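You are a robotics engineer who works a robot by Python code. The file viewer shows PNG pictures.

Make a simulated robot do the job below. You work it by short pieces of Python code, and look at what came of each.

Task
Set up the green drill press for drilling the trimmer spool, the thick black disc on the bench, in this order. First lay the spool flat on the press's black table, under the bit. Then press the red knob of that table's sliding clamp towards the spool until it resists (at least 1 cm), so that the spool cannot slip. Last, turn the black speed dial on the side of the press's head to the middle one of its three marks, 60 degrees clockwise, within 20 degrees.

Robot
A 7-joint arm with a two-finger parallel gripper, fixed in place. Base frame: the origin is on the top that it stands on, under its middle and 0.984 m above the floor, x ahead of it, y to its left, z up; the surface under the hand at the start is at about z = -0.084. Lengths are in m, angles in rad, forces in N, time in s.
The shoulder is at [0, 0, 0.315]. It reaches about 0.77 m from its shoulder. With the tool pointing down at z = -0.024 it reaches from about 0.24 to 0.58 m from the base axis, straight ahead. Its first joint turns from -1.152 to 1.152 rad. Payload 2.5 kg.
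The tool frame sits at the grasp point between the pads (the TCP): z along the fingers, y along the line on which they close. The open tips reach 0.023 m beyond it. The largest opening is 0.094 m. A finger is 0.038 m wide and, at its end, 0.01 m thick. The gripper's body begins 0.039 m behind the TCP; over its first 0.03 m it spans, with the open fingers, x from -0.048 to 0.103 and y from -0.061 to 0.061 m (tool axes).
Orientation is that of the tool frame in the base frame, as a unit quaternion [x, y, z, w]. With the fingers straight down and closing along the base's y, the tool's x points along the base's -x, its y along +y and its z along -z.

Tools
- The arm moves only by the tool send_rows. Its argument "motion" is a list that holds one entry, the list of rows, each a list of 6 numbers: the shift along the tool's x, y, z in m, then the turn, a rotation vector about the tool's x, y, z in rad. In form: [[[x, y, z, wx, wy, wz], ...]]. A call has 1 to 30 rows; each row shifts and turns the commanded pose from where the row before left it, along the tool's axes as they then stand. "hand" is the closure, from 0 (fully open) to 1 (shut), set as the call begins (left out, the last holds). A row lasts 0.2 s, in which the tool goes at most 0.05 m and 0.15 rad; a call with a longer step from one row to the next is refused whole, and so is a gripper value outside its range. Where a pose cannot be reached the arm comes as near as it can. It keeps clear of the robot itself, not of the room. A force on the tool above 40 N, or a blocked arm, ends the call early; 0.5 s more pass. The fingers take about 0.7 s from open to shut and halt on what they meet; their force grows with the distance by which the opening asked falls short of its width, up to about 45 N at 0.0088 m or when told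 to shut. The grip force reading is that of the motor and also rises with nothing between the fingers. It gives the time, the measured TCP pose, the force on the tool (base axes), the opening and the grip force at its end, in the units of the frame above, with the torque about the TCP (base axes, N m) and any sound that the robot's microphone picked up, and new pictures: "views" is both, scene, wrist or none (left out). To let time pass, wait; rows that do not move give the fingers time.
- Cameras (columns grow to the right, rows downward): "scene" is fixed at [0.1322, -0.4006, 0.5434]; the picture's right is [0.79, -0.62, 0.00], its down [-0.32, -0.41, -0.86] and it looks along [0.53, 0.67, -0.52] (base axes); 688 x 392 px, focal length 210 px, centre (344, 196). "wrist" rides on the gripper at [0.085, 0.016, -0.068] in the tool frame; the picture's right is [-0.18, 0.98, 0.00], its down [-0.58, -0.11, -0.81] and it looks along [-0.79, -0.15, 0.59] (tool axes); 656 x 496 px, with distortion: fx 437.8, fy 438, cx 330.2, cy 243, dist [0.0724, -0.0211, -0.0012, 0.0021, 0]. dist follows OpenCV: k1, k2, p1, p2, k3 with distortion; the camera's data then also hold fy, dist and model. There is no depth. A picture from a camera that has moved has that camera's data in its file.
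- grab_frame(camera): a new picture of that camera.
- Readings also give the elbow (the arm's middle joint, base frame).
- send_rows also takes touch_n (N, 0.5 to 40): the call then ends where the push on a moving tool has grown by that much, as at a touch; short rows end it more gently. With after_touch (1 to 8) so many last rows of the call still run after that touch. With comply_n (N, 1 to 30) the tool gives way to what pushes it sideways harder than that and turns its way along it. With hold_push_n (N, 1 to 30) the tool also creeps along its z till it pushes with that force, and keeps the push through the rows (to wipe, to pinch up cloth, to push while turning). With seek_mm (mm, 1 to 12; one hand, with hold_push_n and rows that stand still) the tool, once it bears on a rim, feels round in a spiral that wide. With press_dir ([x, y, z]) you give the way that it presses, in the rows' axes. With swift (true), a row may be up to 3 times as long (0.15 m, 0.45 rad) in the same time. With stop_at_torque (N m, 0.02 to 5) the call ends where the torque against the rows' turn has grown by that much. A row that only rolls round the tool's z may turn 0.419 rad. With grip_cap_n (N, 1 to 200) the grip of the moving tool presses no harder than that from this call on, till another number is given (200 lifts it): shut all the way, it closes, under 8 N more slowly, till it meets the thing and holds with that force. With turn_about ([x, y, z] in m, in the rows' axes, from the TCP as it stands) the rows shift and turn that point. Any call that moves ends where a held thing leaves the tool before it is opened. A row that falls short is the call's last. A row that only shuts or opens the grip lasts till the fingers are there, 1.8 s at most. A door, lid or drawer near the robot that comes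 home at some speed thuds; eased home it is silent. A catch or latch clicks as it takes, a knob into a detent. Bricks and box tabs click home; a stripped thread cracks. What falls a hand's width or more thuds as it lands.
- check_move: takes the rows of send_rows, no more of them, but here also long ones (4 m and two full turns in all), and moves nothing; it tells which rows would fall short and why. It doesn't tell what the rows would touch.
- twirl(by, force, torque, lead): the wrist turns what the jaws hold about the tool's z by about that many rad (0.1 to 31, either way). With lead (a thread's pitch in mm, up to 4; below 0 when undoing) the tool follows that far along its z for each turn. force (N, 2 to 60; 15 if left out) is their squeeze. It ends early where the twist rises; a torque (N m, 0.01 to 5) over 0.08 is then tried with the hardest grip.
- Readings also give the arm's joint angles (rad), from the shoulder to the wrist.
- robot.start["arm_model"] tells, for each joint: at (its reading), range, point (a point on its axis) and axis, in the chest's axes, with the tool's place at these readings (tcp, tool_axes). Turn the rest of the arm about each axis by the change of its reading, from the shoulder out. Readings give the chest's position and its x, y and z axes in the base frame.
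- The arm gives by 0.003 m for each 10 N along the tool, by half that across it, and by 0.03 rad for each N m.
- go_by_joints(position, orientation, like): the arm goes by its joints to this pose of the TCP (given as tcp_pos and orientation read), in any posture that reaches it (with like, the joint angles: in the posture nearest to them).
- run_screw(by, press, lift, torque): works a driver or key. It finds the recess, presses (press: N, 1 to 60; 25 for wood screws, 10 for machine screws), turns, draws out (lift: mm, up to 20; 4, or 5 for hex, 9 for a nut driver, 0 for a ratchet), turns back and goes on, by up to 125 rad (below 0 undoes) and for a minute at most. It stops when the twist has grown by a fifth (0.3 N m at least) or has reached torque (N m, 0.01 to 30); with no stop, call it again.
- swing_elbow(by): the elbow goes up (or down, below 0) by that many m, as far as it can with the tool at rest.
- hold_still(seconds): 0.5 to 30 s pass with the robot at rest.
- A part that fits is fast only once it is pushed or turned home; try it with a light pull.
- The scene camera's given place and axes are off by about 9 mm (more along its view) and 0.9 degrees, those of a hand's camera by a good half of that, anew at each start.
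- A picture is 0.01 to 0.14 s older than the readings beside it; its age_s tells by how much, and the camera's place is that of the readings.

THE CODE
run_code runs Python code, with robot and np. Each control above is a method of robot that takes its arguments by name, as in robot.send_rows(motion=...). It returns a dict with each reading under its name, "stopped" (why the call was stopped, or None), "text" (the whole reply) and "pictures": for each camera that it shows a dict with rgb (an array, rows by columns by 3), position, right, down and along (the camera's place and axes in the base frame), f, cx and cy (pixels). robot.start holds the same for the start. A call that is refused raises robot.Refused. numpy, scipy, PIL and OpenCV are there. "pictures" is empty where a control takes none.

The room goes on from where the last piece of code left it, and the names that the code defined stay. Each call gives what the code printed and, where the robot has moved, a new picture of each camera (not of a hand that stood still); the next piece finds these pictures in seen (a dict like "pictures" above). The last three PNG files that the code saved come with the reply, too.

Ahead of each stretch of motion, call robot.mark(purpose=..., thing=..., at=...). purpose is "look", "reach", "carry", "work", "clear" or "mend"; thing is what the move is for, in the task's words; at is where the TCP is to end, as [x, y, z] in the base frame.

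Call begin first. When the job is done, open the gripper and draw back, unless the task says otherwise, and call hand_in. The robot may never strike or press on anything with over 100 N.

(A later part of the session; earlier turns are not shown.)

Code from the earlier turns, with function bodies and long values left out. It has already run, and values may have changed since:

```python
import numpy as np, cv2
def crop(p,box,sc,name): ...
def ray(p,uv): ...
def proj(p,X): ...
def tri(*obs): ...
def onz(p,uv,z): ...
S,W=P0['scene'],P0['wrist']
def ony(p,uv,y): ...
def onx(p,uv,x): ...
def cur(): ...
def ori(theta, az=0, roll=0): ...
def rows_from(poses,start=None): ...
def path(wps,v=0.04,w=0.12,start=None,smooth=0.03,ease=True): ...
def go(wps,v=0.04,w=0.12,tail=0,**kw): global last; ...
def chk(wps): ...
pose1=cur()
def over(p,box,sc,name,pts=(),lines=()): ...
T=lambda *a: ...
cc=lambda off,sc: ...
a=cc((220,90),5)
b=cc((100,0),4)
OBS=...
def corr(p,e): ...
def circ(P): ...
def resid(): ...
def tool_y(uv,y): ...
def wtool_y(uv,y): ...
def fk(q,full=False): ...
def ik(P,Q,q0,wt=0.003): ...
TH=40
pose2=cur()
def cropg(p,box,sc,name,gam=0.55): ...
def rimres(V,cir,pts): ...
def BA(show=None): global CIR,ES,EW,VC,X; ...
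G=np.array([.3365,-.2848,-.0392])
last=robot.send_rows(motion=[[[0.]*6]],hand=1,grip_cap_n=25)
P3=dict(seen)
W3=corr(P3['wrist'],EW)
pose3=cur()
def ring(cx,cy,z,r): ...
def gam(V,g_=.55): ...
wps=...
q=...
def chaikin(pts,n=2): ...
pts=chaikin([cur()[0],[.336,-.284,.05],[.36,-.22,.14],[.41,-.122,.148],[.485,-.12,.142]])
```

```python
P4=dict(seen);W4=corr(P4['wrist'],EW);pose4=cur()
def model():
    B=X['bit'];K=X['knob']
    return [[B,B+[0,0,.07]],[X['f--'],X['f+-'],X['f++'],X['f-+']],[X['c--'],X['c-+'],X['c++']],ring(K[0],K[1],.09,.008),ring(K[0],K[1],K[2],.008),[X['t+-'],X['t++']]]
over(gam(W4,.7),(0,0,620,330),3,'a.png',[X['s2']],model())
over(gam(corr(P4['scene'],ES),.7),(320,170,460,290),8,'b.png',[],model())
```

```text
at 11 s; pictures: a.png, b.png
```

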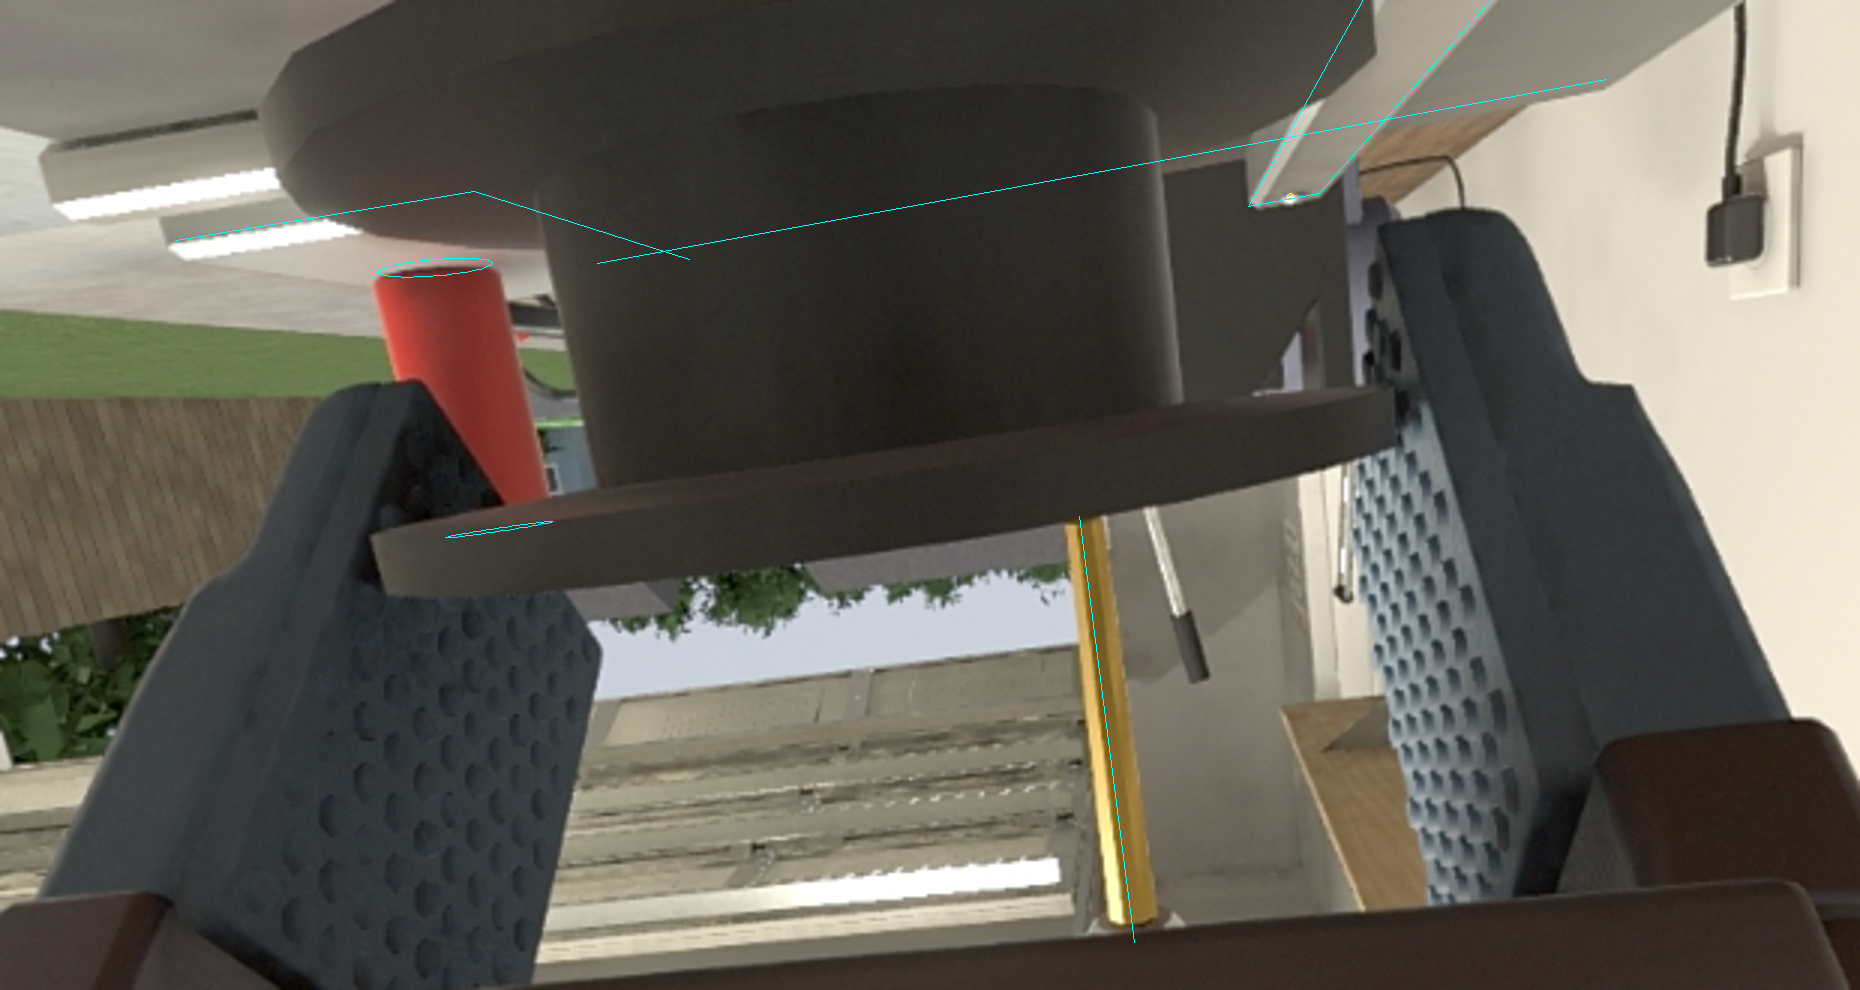

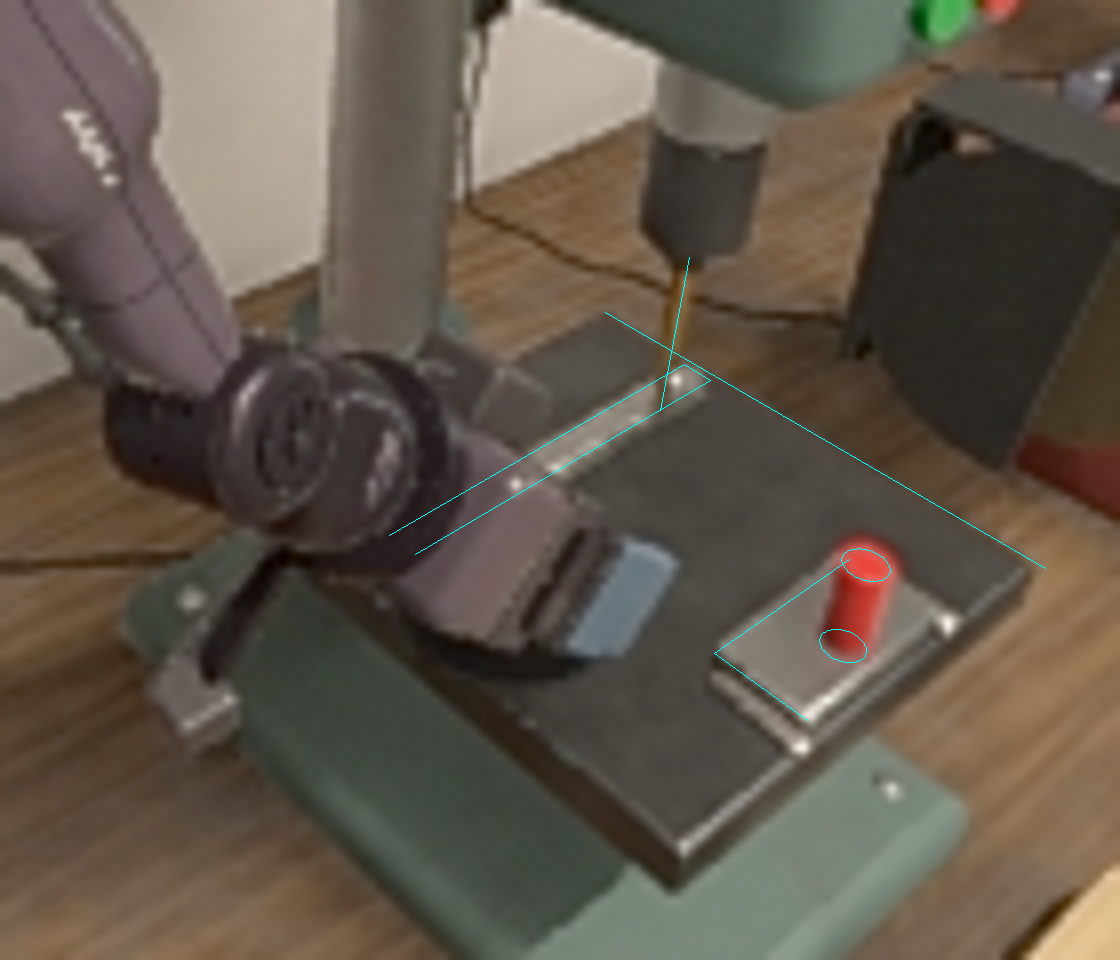

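```python
def intool(V,pose):
    p,R=pose;q=dict(V);q['position']=R.inv().apply(V['position']-p)
    for k in('right','down','along'):q[k]=R.inv().apply(V[k])
    return q
Sc=corr(S,ES);A2=intool(Sc,pose2);A4=intool(Sc,pose4);A1=intool(Sc,pose1)
u2=cc((300,315),10);u4=cc((320,170),8)
for nm,x,y in[('front',(795,432),(548,398)),('rear',(705,473),(500,365))]:
    Y,er=tri((A2,u2(*x)),(A4,u4(*y)));print(nm,Y,er,ori(TH).apply(Y))
    Y=ony(A4,u4(*y),-.016);print('  y=-.016',Y,ori(TH).apply(Y))
for uv in[(238,722),(190,752),(238,690)]:
    Y=ony(A4,u4(*uv),-.002);print('cam',Y,ori(TH).apply(Y))
print(ori(TH).apply([[.0986,0,-.0717],[.1152,0,-.0857],[.103,0,-.06]]))
```

```text
front [-0.0457 -0.0142 -0.0447] [0.0001961855197934732, 0.00019618551979346902] [-0.0049 -0.0142  0.0637]
  y=-.016 [-0.0459 -0.016  -0.0476] [-0.0069 -0.016   0.0658]
rear [-0.0481 -0.0142 -0.081 ] [0.000648030263822423, 0.0006480302638224205] [-0.0311 -0.0142  0.0889]
  y=-.016 [-0.0485 -0.016  -0.0828] [-0.0323 -0.016   0.0903]
cam [ 0.0905 -0.002  -0.0815] [-0.1206 -0.002  -0.0169]
cam [ 0.1029 -0.002  -0.0959] [-0.1396 -0.002  -0.0172]
cam [ 0.0796 -0.002  -0.091 ] [-0.1209 -0.002  -0.0025]
[[-0.1183  0.     -0.0294]
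 [-0.1397  0.     -0.0332]
 [-0.1122  0.     -0.0403]]
at 11 s; pictures: none, as the robot has not moved
```

```python
robot.mark(purpose='carry',thing='trimmer spool',at=[.576,-.119,.124])
r=go([([.545,-.1198,.135],ori(TH)),([.574,-.1195,.132],ori(TH))],v=0.018)
if not r['stopped']:
    r=go([([.576,-.119,.126],ori(TH)),([.576,-.119,.119],ori(TH))],v=0.002,touch_n=3)
```

```text
7 rows | time: 13.0
tcp_pos: [0.5746, -0.1209, 0.1319]
orientation: [0.002, 0.906, -0.001, 0.422]
force: [-0.6, 0.2, -0.7]
torque: [0.01, -0.01, -0.02]
grip_width: 0.0784
gripper_force: 21.2
joint angles: [0.33, 0.949, 0.089, 1.56, -0.661, -0.264, 0.41]
elbow: [0.2487, -0.0828, 0.4668]
joints allow a turn about the tool's z of: [5.585, -5.061]
chest position: [-0.0003, 0.0002, 0.3147]
chest axes: [[1.0, 0.0, 0.0], [0.0, 1.0, 0.0], [0.0, 0.0, 1.0]]
9 rows | time: 14.9
tcp_pos: [0.5768, -0.1196, 0.1252]
orientation: [-0.003, 0.906, 0.001, 0.423]
force: [0.3, -0.7, 1.8]
torque: [-0.01, -0.03, -0.02]
grip_width: 0.0784
gripper_force: 21.4
joint angles: [0.326, 0.972, 0.089, 1.546, -0.661, -0.272, 0.403]
elbow: [0.2496, -0.0828, 0.4634]
joints allow a turn about the tool's z of: [5.585, -5.061]
chest position: [-0.0003, 0.0002, 0.3147]
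chest axes: [[1.0, 0.0, 0.0], [0.0, 1.0, 0.0], [0.0, 0.0, 1.0]]
stopped in row 7: the force on the tool changed by as much as was asked; the commanded pose now lies on the row's line, as far along as the tool got
at 15 s; pictures: scene, wrist
```

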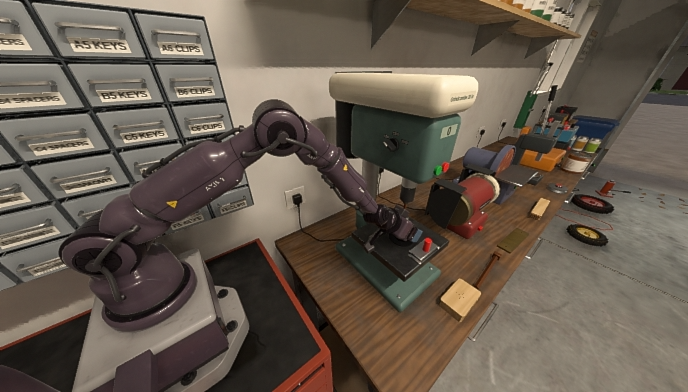

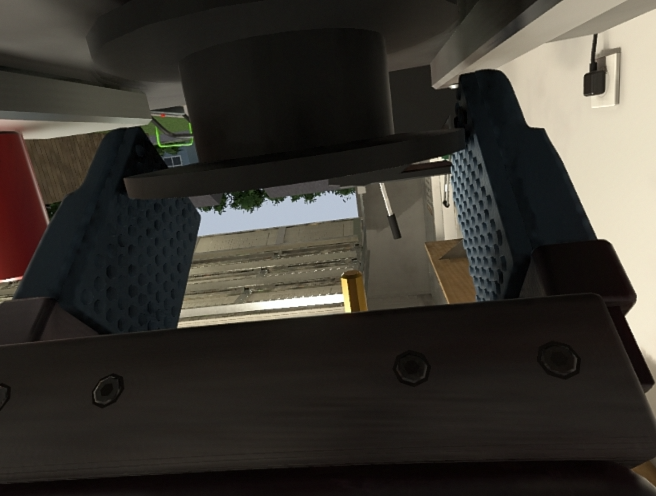

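```python
P5=dict(seen);W5=corr(P5['wrist'],EW);pose5=cur()
print('bit',proj(W5,X['bit']),tri((W5,(351,274)),(VC['W1'],OBS['bit']['W1']),(VC['S'],OBS['bit']['S'])))
robot.mark(purpose='clear',thing='trimmer spool',at=[.525,-.12,.147])
rows=[[0.]*6]+rows_from(path([([.55,-.1198,.137],ori(TH)),([.525,-.12,.147],ori(TH))],v=0.02))
last=robot.send_rows(motion=[[[0.]*6]],hand=0);print(last['grip_width'],last['force'])
r=go([([.55,-.1198,.137],ori(TH)),([.525,-.12,.147],ori(TH))],v=0.018)
```

```text
bit [[351.8633 272.5089]] (array([ 0.5818, -0.111 ,  0.1396]), [0.00023093612798591722, 0.00046827511801990275, 0.00034730939387661407])
0.0939 [0.5, 0.6, -0.3]
5 rows | time: 16.9
tcp_pos: [0.5237, -0.1201, 0.1471]
orientation: [0.0, 0.906, 0.002, 0.422]
force: [-0.3, 0.2, 0.0]
torque: [0.01, -0.03, 0.0]
grip_width: 0.0939
gripper_force: 0.2
joint angles: [0.325, 0.808, 0.035, 1.805, -0.607, -0.377, 0.36]
elbow: [0.226, -0.0758, 0.5029]
joints allow a turn about the tool's z of: [4.887, -5.061]
chest position: [-0.0003, 0.0002, 0.3147]
chest axes: [[1.0, 0.0, 0.0], [0.0, 1.0, 0.0], [0.0, 0.0, 1.0]]
at 17 s; pictures: scene, wrist
```

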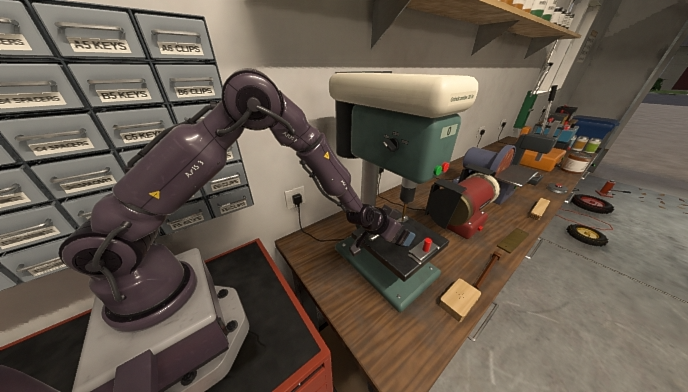

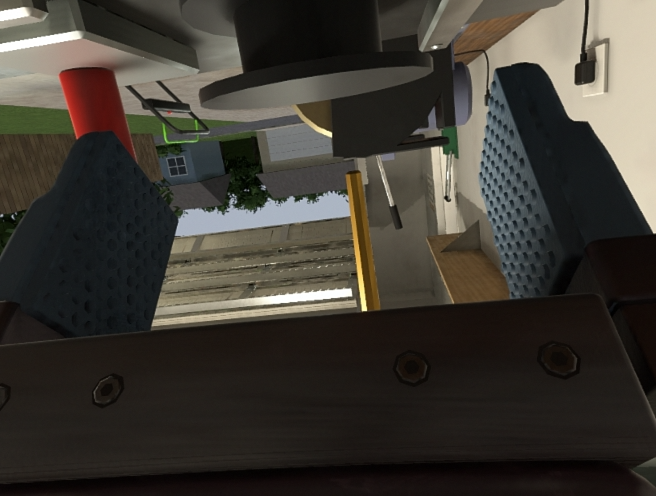

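```python
P6=dict(seen);W6=corr(P6['wrist'],EW)
over(gam(W6,.7),(0,0,620,330),2,'a.png',[],model()+[ring(.5816,-.1196,.1105,.0396)])
K0=np.array([.571,-.236,.128])
pts=chaikin([cur()[0],[.526,-.24,.142],K0])
chk([(x,ori(TH)) for x in pts]+[([.571,-.19,.128],ori(TH))])
for P,Q in path([(x,ori(TH)) for x in pts],v=0.025):print(P)
robot.mark(purpose='reach',thing='red knob of the sliding clamp',at=K0.tolist())
r=go([(x,ori(TH)) for x in pts],v=0.025,hand=1)
```

```text
every row is in reach
[ 0.5239 -0.1311  0.1466]
[ 0.5243 -0.1518  0.1458]
[ 0.5248 -0.1761  0.1447]
[ 0.5265 -0.2004  0.1433]
[ 0.5311 -0.224   0.141 ]
[ 0.5478 -0.2381  0.1352]
[ 0.564  -0.2366  0.1302]
[ 0.571 -0.236  0.128]
8 rows | time: 18.8
tcp_pos: [0.545, -0.2345, 0.1352]
orientation: [0.0, 0.907, 0.004, 0.421]
force: [-1.8, -0.7, 1.3]
torque: [0.04, 0.0, 0.03]
grip_width: 0.062
gripper_force: 0.0
joint angles: [0.757, 1.018, 0.361, 1.473, -1.415, -0.206, 0.81]
elbow: [0.2046, -0.1762, 0.4533]
joints allow a turn about the tool's z of: [5.411, -5.061]
chest position: [-0.0003, 0.0002, 0.3147]
chest axes: [[1.0, 0.0, 0.0], [0.0, 1.0, 0.0], [0.0, 0.0, 1.0]]
stops so far: 1, the hardest at 74 N
stopped in row 8: the force on the tool passed its limit at 74 N (the readings are from after the stop); the commanded pose is now the measured one
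at 19 s; hardest force stop 74 N; pictures: scene, wrist, a.png
```

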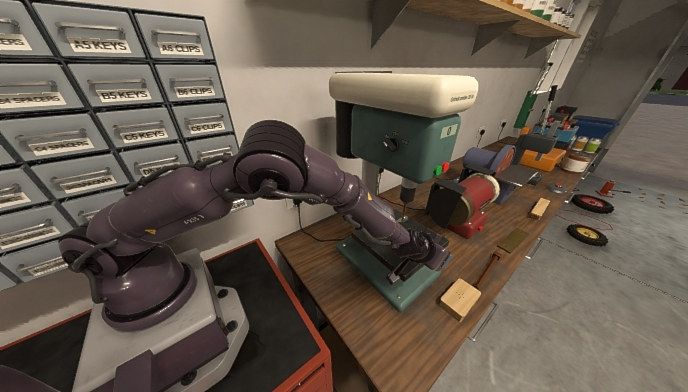

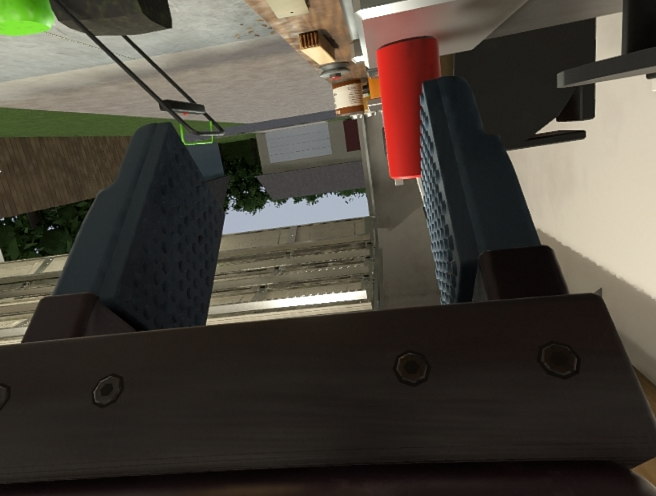

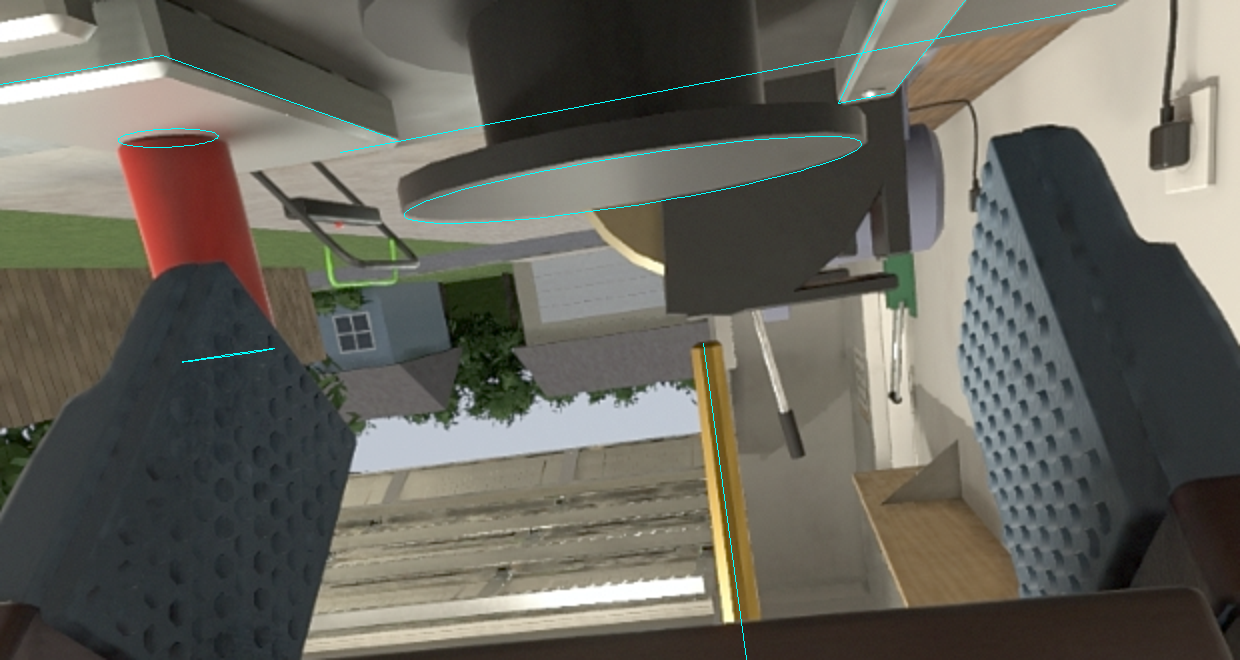

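```python
B=np.array([.536,-.236,.136])
robot.mark(purpose='mend',thing='red knob of the sliding clamp',at=B.tolist())
r=go([(B,ori(TH))],v=0.006)
last=robot.send_rows(motion=[[[0.]*6]],hand=1,grip_cap_n=200,views='both');print(last['text'])
P7=last['pictures'];W7=corr(P7['wrist'],EW)
over(gam(W7,.7),(200,0,656,330),3,'a.png',[],model()+[ring(.5816,-.1196,.1105,.0396)])
def shift(A,B,box):
    f=lambda V:cv2.cvtColor(np.asarray(V['rgb']).astype('uint8'),cv2.COLOR_RGB2GRAY)[box[1]:box[3],box[0]:box[2]].astype('float32')
    return cv2.phaseCorrelate(f(A),f(B))
print('press head shift px',shift(S,P7['scene'],(325,65,485,180)))
```

```text
2 rows | time: 19.6
tcp_pos: [0.5372, -0.2333, 0.1345]
orientation: [-0.002, 0.906, -0.002, 0.423]
force: [0.1, -0.4, -0.3]
torque: [-0.02, 0.02, 0.01]
grip_width: 0.0619
gripper_force: 0.1
joint angles: [0.756, 0.991, 0.335, 1.517, -1.306, -0.23, 0.702]
elbow: [0.2002, -0.176, 0.459]
joints allow a turn about the tool's z of: [5.236, -4.887]
chest position: [-0.0003, 0.0002, 0.3147]
chest axes: [[1.0, 0.0, 0.0], [0.0, 1.0, 0.0], [0.0, 0.0, 1.0]]
stops so far: 1, the hardest at 74 N
time: 20.4
tcp_pos: [0.5372, -0.2332, 0.1344]
orientation: [-0.003, 0.906, -0.001, 0.423]
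force: [0.7, -1.0, -1.0]
mean force: [-0.13, 0.06, 0.31]
torque: [0.0, -0.03, -0.01]
grip_width: 0.0
gripper_force: 35.0
joint angles: [0.756, 0.991, 0.335, 1.517, -1.306, -0.23, 0.703]
elbow: [0.2002, -0.176, 0.459]
joints allow a turn about the tool's z of: [5.236, -4.887]
chest position: [-0.0003, 0.0002, 0.3147]
chest axes: [[1.0, 0.0, 0.0], [0.0, 1.0, 0.0], [0.0, 0.0, 1.0]]
stops so far: 1, the hardest at 74 N
press head shift px ((0.07694183574052715, 0.005865986065472839), 0.9320632082223892)
at 20 s; pictures: scene, wrist, a.png
```

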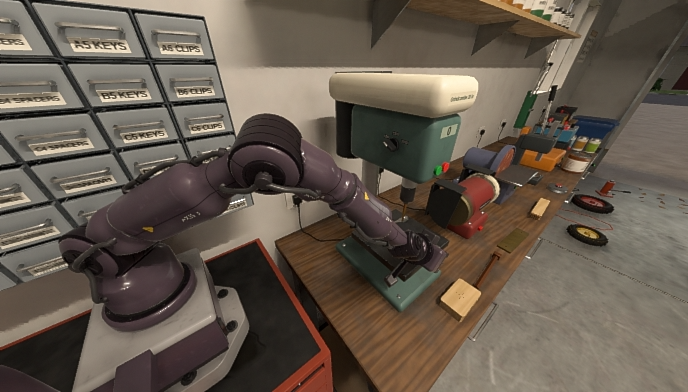

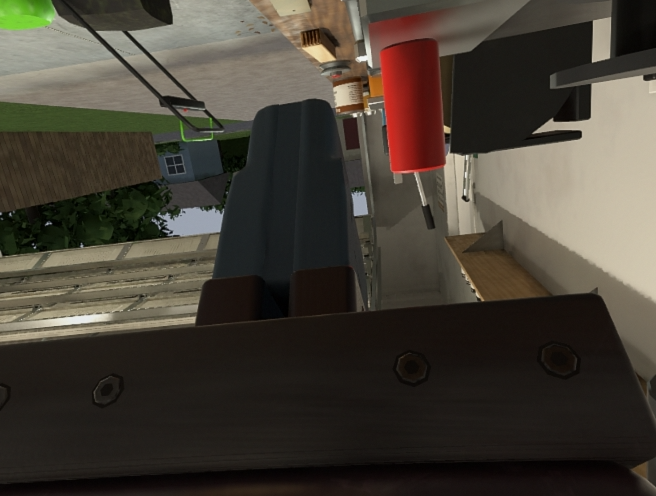

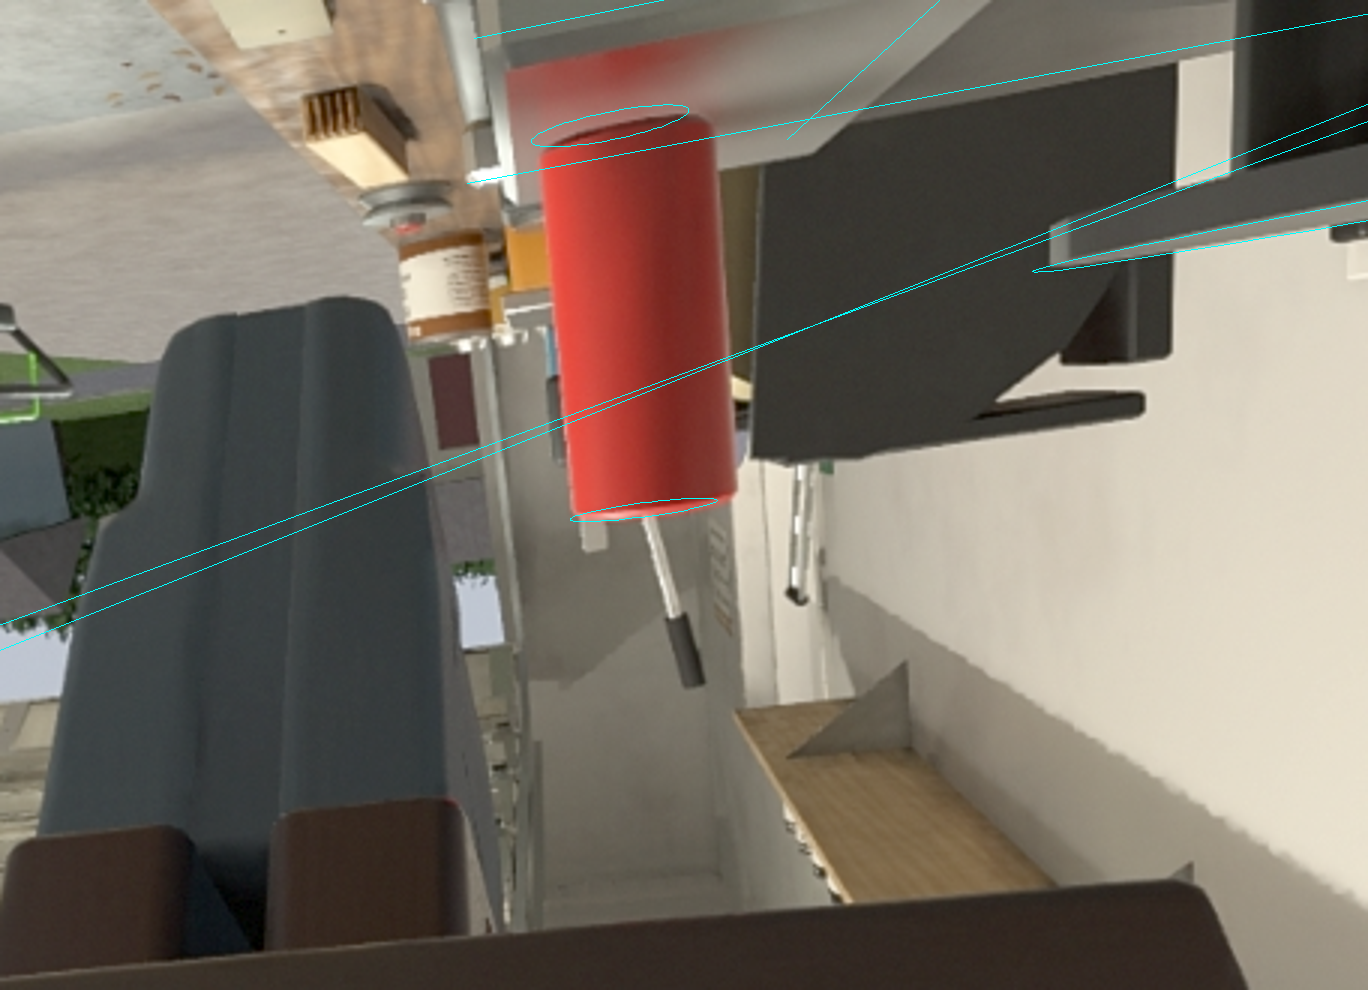

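```python
K0=np.array([.571,-.232,.129])
robot.mark(purpose='reach',thing='red knob of the sliding clamp',at=K0.tolist())
r=go([(K0,ori(TH))],v=0.005,touch_n=8)
if not r['stopped']:
    robot.mark(purpose='work',thing='red knob of the sliding clamp',at=[.571,-.198,.129])
    y0=cur()[0][1]
    ys=list(np.linspace(y0,-.206,9)[1:])+list(-.206+.0015*np.arange(1,13))
    rows=rows_from([(np.array([.571,y,.129]),ori(TH)) for y in ys])
    last=robot.send_rows(motion=[rows],touch_n=20);print(last['text'])
```

```text
9 rows | time: 22.6
tcp_pos: [0.569, -0.2322, 0.1303]
orientation: [0.001, 0.906, -0.002, 0.423]
force: [0.7, 1.3, -1.0]
torque: [0.03, 0.0, -0.01]
grip_width: 0.0
gripper_force: 34.4
joint angles: [0.709, 1.079, 0.356, 1.356, -1.573, -0.171, 0.984]
elbow: [0.2171, -0.1731, 0.4368]
joints allow a turn about the tool's z of: [1.92, -5.061]
chest position: [-0.0003, 0.0002, 0.3147]
chest axes: [[1.0, 0.0, 0.0], [0.0, 1.0, 0.0], [0.0, 0.0, 1.0]]
stops so far: 1, the hardest at 74 N
time: 26.9
tcp_pos: [0.5698, -0.1986, 0.1294]
orientation: [0.006, 0.907, -0.005, 0.421]
force: [1.6, -16.6, -1.5]
torque: [-0.11, -0.04, -0.14]
grip_width: 0.0
gripper_force: 34.5
joint angles: [0.581, 1.023, 0.243, 1.442, -1.108, -0.202, 0.651]
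elbow: [0.2264, -0.1439, 0.4493]
joints allow a turn about the tool's z of: [5.411, -5.061]
chest position: [-0.0003, 0.0002, 0.3147]
chest axes: [[1.0, 0.0, 0.0], [0.0, 1.0, 0.0], [0.0, 0.0, 1.0]]
stops so far: 1, the hardest at 74 N
at 27 s; pictures: scene, wrist
```

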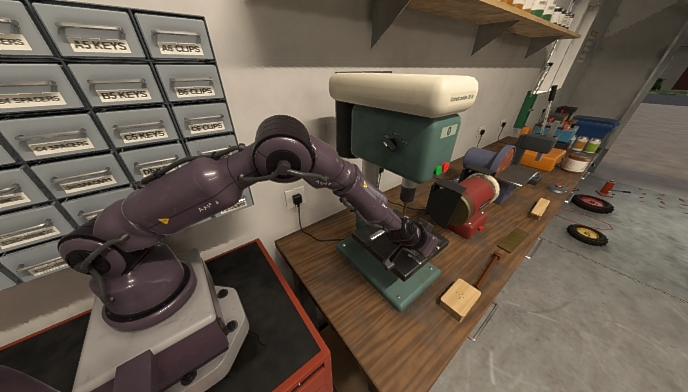

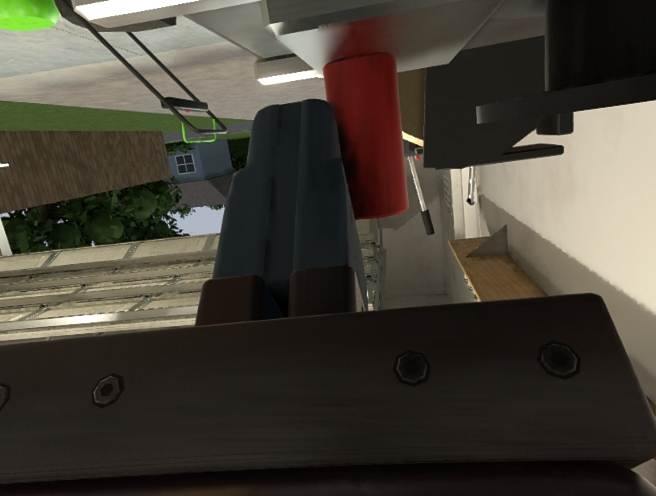

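```python
P8=dict(seen);W8=corr(P8['wrist'],EW)
def tang(V,uv,xc,r,side):
    o,d_=ray(V,uv);d2=d_[:2]/np.linalg.norm(d_[:2])
    y=o[1]+d2[1]/d2[0]*(xc-o[0]);return y+side*r/d2[0]
print('knob before',tang(W7,(200+548/3,200/3),.5815,.009,1),tang(W7,(200+720/3,200/3),.5815,.009,-1),'spool',tang(W7,(200+1050/3,250/3),.5816,.04,1))
print('knob now',tang(W8,(324,68),.5815,.009,1),tang(W8,(400,100),.5815,.009,-1),'spool',tang(W8,(476,115),.5816,.04,1))
print('clamp corner before',onx(W7,(200+817/3,153/3),.623),'now',onx(W8,(451,62),.623))
print('rail before',onx(W7,(200+468/3,172/3),.626),'now',onx(W8,(256,78),.626))
cropg(W8,(230,0,656,240),3,'a.png')
cropg(P8['scene'],(360,190,470,290),9,'b.png')
```

```text
knob before -0.20013963370994434 -0.2006845054021384 spool -0.11742578599387901
knob now -0.1810105342455666 -0.18123166035121446 spool -0.11380121362748452
clamp corner before [ 0.623  -0.1734  0.0908] now [ 0.623  -0.1539  0.0913]
rail before [ 0.626  -0.2186  0.0849] now [ 0.626  -0.2201  0.0854]
at 27 s; pictures: a.png, b.png
```

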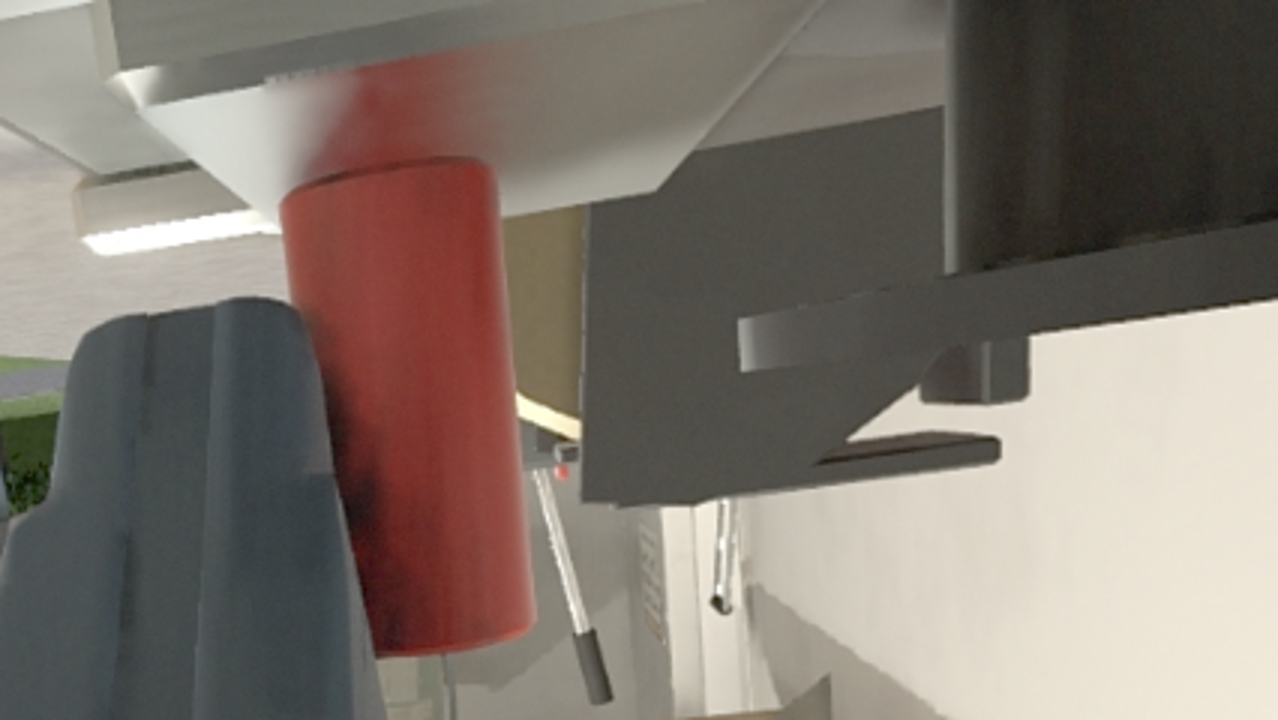

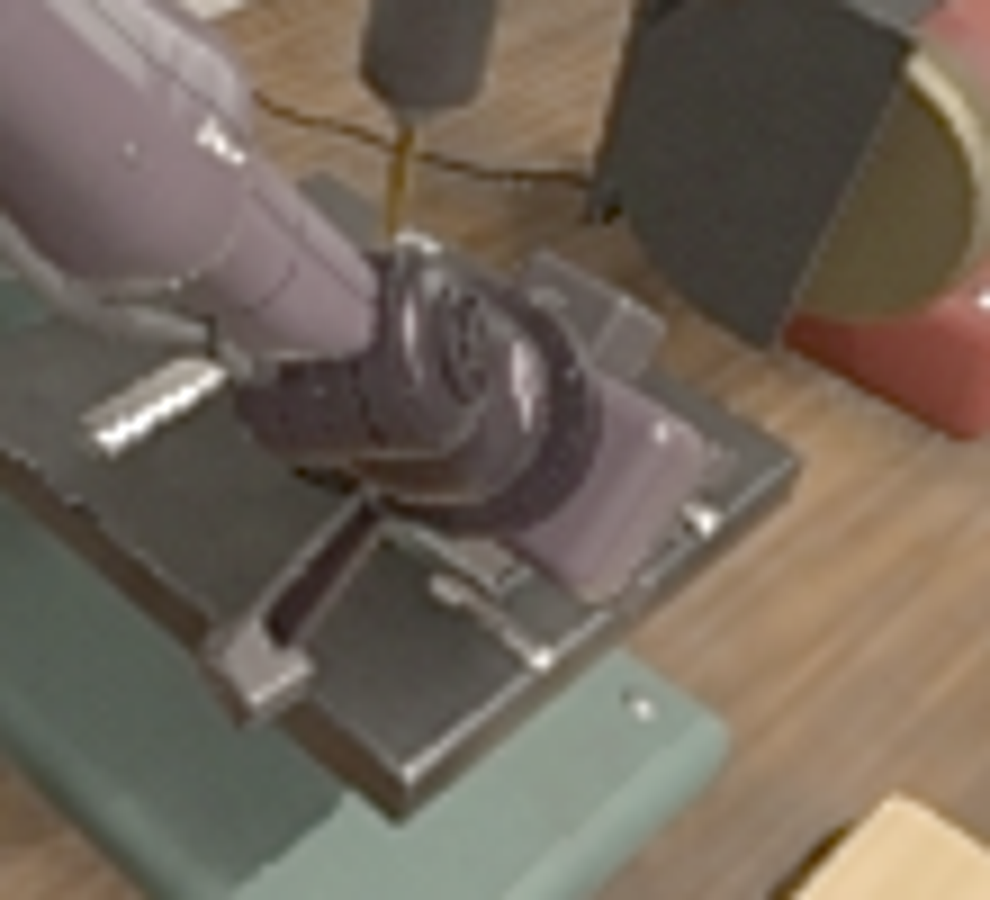

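```python
robot.mark(purpose='work',thing='red knob of the sliding clamp',at=[.57,-.197,.129])
last=robot.send_rows(motion=[[[0,.00125,0,0,0,0]]*4+[[0.]*6]*2],touch_n=10,views='wrist');print(last['text'])
cropg(last['pictures']['wrist'],(230,0,656,240),3,'a.png')
```

```text
time: 28.3
tcp_pos: [0.5696, -0.1994, 0.1301]
orientation: [0.009, 0.907, -0.01, 0.421]
force: [2.8, -21.7, -1.7]
mean force: [2.45, -22.37, -1.14]
torque: [-0.14, -0.1, -0.19]
grip_width: 0.0
gripper_force: 34.7
joint angles: [0.562, 1.018, 0.22, 1.445, -1.073, -0.209, 0.635]
elbow: [0.2311, -0.14, 0.4504]
joints allow a turn about the tool's z of: [5.411, -5.061]
chest position: [-0.0003, 0.0002, 0.3147]
chest axes: [[1.0, 0.0, 0.0], [0.0, 1.0, 0.0], [0.0, 0.0, 1.0]]
stops so far: 1, the hardest at 74 N
at 28 s; pictures: scene, wrist, a.png
```

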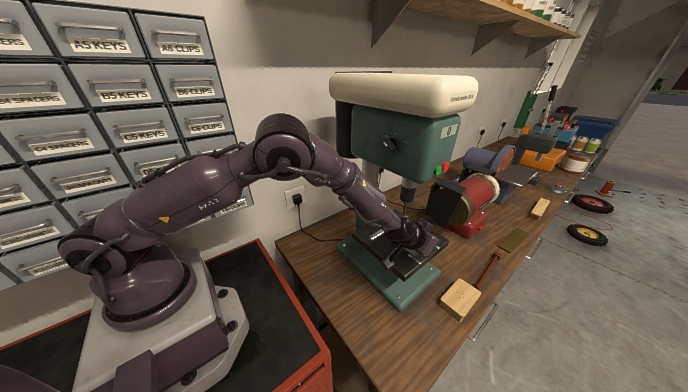

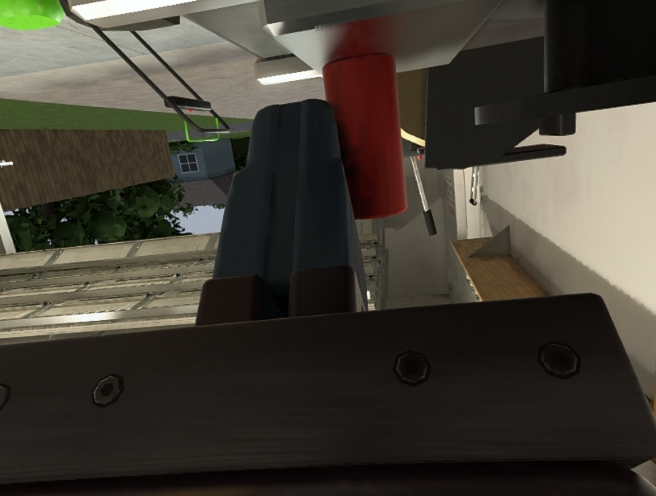

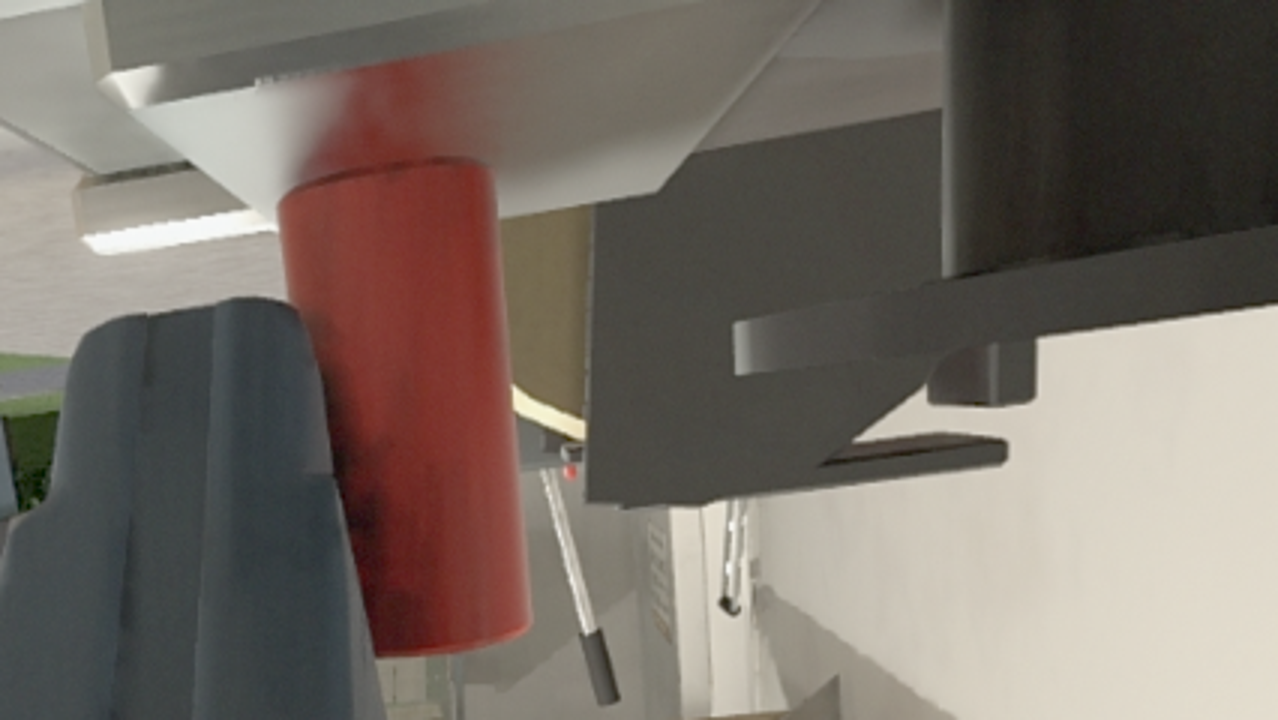

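```python
sc_=cc((370,120),16)
Lc=tri((VC['S'],sc_(268,418)),(VC['W0'],b(335,936)));Lo=tri((VC['S'],sc_(213,352)),(VC['W0'],b(377,950)))
print(Lc,Lo,np.degrees(np.arctan2(Lo[0][1]-Lc[0][1],Lo[0][2]-Lc[0][2])))
print('2500',onx(VC['S'],sc_(558,353),.52),X['600'],X['1500'])
print('base rim',[onx(VC['W0'],b(*q),.514) for q in [(307,985),(355,1025),(420,975),(375,928)]])
cmd=(np.array([.571,-.184,.129]),ori(TH))
D0=np.array([.445,-.092,.383])
wps=[([.570,-.207,.130],ori(TH)),([.555,-.214,.142],ori(TH)),([.51,-.205,.175],ori(36,0,-5)),([.465,-.175,.235],ori(24,0,-22)),([.442,-.135,.305],ori(12,0,-42)),([.44,-.105,.36],ori(3,0,-56)),(D0,ori(0,0,-60))]
q=np.array(last['joint angles'])
for P,Q in path(wps,v=.032,start=cmd):
    q,er=ik(P,Q,q,0.01);print(P,q,round(er,4))
print(robot.check_move(motion=[rows_from(path(wps,v=.032,start=cmd),start=cmd)])['text'])
```

```text
(array([ 0.4953, -0.0898,  0.3861]), [3.8538912813465185e-05, 3.8538912813546134e-05]) (array([ 0.4955, -0.0778,  0.3924]), [0.0003337474599868984, 0.00033374745998701355]) 62.35559383503142
2500 [ 0.52   -0.1193  0.398 ] [ 0.5197 -0.0643  0.3985] [ 0.5201 -0.0909  0.4105]
base rim [array([ 0.514 , -0.1065,  0.3857]), array([ 0.514 , -0.0906,  0.4003]), array([ 0.514 , -0.0756,  0.3867]), array([ 0.514 , -0.091 ,  0.3694])]
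[ 0.5704 -0.1978  0.1296] [ 0.6042  1.0291  0.2736  1.4371 -1.1625 -0.2     0.674 ] 0.0001
[ 0.5575 -0.2128  0.14  ] [ 0.6706  0.9967  0.3088  1.4742 -1.2622 -0.2013  0.7305] 0.0001
[ 0.5333 -0.2097  0.1579] [ 0.6343  0.8868  0.2066  1.6204 -1.0745 -0.3191  0.5602] 0.0001
[ 0.5093 -0.2045  0.176 ] [ 0.617   0.7898  0.146   1.7576 -0.9668 -0.4201  0.4284] 0.0001
[ 0.4949 -0.195   0.1951] [ 0.5727  0.7124  0.083   1.8669 -0.8483 -0.5291  0.2539] 0.0001
[ 0.4806 -0.1854  0.2142] [ 0.5458  0.6417  0.0436  1.9658 -0.7779 -0.6282  0.11  ] 0.0001
[ 0.4663 -0.1759  0.2333] [ 0.5302  0.5747  0.0176  2.0555 -0.7389 -0.7206 -0.0136] 0.0
[ 0.4591 -0.1647  0.2531] [ 0.4969  0.5133 -0.0035  2.1202 -0.6809 -0.779  -0.1408] 0.0
[ 0.4525 -0.1533  0.273 ] [ 0.4662  0.454  -0.019   2.1765 -0.6341 -0.831  -0.2597] 0.0
[ 0.446  -0.142   0.2928] [ 0.4398  0.396  -0.0297  2.2263 -0.6002 -0.8791 -0.3701] 0.0
[ 0.4417 -0.1304  0.3135] [ 0.4111  0.3401 -0.0356  2.2644 -0.5617 -0.9164 -0.4792] 0.0
[ 0.4409 -0.1184  0.3354] [ 0.3764  0.2886 -0.0358  2.2871 -0.508  -0.941  -0.5929] 0.0
[ 0.4401 -0.1065  0.3572] [ 0.3453  0.2401 -0.033   2.3027 -0.4639 -0.9636 -0.7021] 0.0
[ 0.4433 -0.0965  0.3751] [ 0.3176  0.2067 -0.0242  2.2976 -0.4205 -0.9597 -0.7728] 0.0
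[ 0.445 -0.092  0.383] [ 0.3053  0.1932 -0.0199  2.293  -0.4013 -0.9562 -0.8029] 0.0
every row is in reach
at 28 s; pictures: scene, wrist
```

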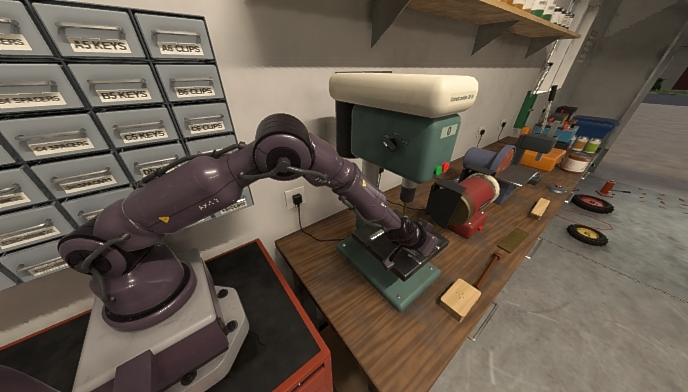

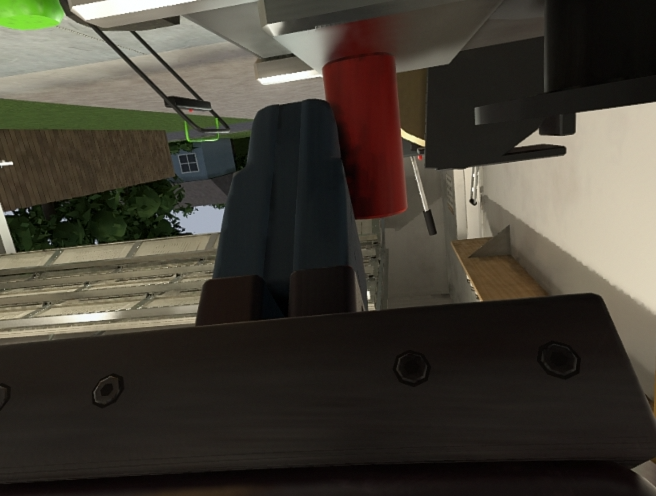

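```python
robot.mark(purpose='clear',thing='red knob of the sliding clamp',at=[.52,-.212,.155])
ps=[[.571,-.197,.129],[.570,-.209,.130],[.562,-.214,.135],[.543,-.214,.144],[.52,-.212,.155]]
rows=rows_from([(np.array(x),ori(TH)) for x in ps],start=cmd)
last=robot.send_rows(motion=[rows],views='wrist');print(last['text'])
W9=corr(last['pictures']['wrist'],EW);cropg(W9,(200,0,656,300),3,'a.png')
if not last['stopped'] and last['tcp_pos'][0]<.53:
    D0=np.array([.45,-.091,.385])
    robot.mark(purpose='reach',thing='black speed dial',at=[.488,-.091,.385])
    r=go([([.495,-.20,.185],ori(35,0,-7)),([.465,-.175,.235],ori(24,0,-22)),([.445,-.135,.305],ori(12,0,-42)),([.443,-.105,.36],ori(3,0,-56)),(D0,ori(0,0,-60))],v=.035,w=.135,hand=0.55)
```

```text
time: 29.8
tcp_pos: [0.5212, -0.2111, 0.1551]
orientation: [0.001, 0.907, 0.002, 0.422]
force: [0.1, 0.5, 0.1]
torque: [-0.01, 0.03, 0.01]
grip_width: 0.0
gripper_force: 35.1
joint angles: [0.696, 0.876, 0.271, 1.655, -1.122, -0.274, 0.604]
elbow: [0.1943, -0.1528, 0.4879]
joints allow a turn about the tool's z of: [4.887, -5.061]
chest position: [-0.0003, 0.0002, 0.3147]
chest axes: [[1.0, 0.0, 0.0], [0.0, 1.0, 0.0], [0.0, 0.0, 1.0]]
stops so far: 1, the hardest at 74 N
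12 rows | time: 32.7
tcp_pos: [0.4496, -0.091, 0.3849]
orientation: [-0.354, 0.611, -0.355, 0.613]
force: [-0.4, 0.7, 0.1]
torque: [0.0, -0.01, -0.02]
grip_width: 0.0424
gripper_force: 0.1
joint angles: [0.305, 0.199, -0.014, 2.278, -0.398, -0.949, -0.805]
elbow: [0.081, -0.0258, 0.6018]
joints allow a turn about the tool's z of: [4.014, -2.269]
chest position: [-0.0003, 0.0002, 0.3147]
chest axes: [[1.0, 0.0, 0.0], [0.0, 1.0, 0.0], [0.0, 0.0, 1.0]]
stops so far: 1, the hardest at 74 N
at 33 s; pictures: scene, wrist, a.png
```

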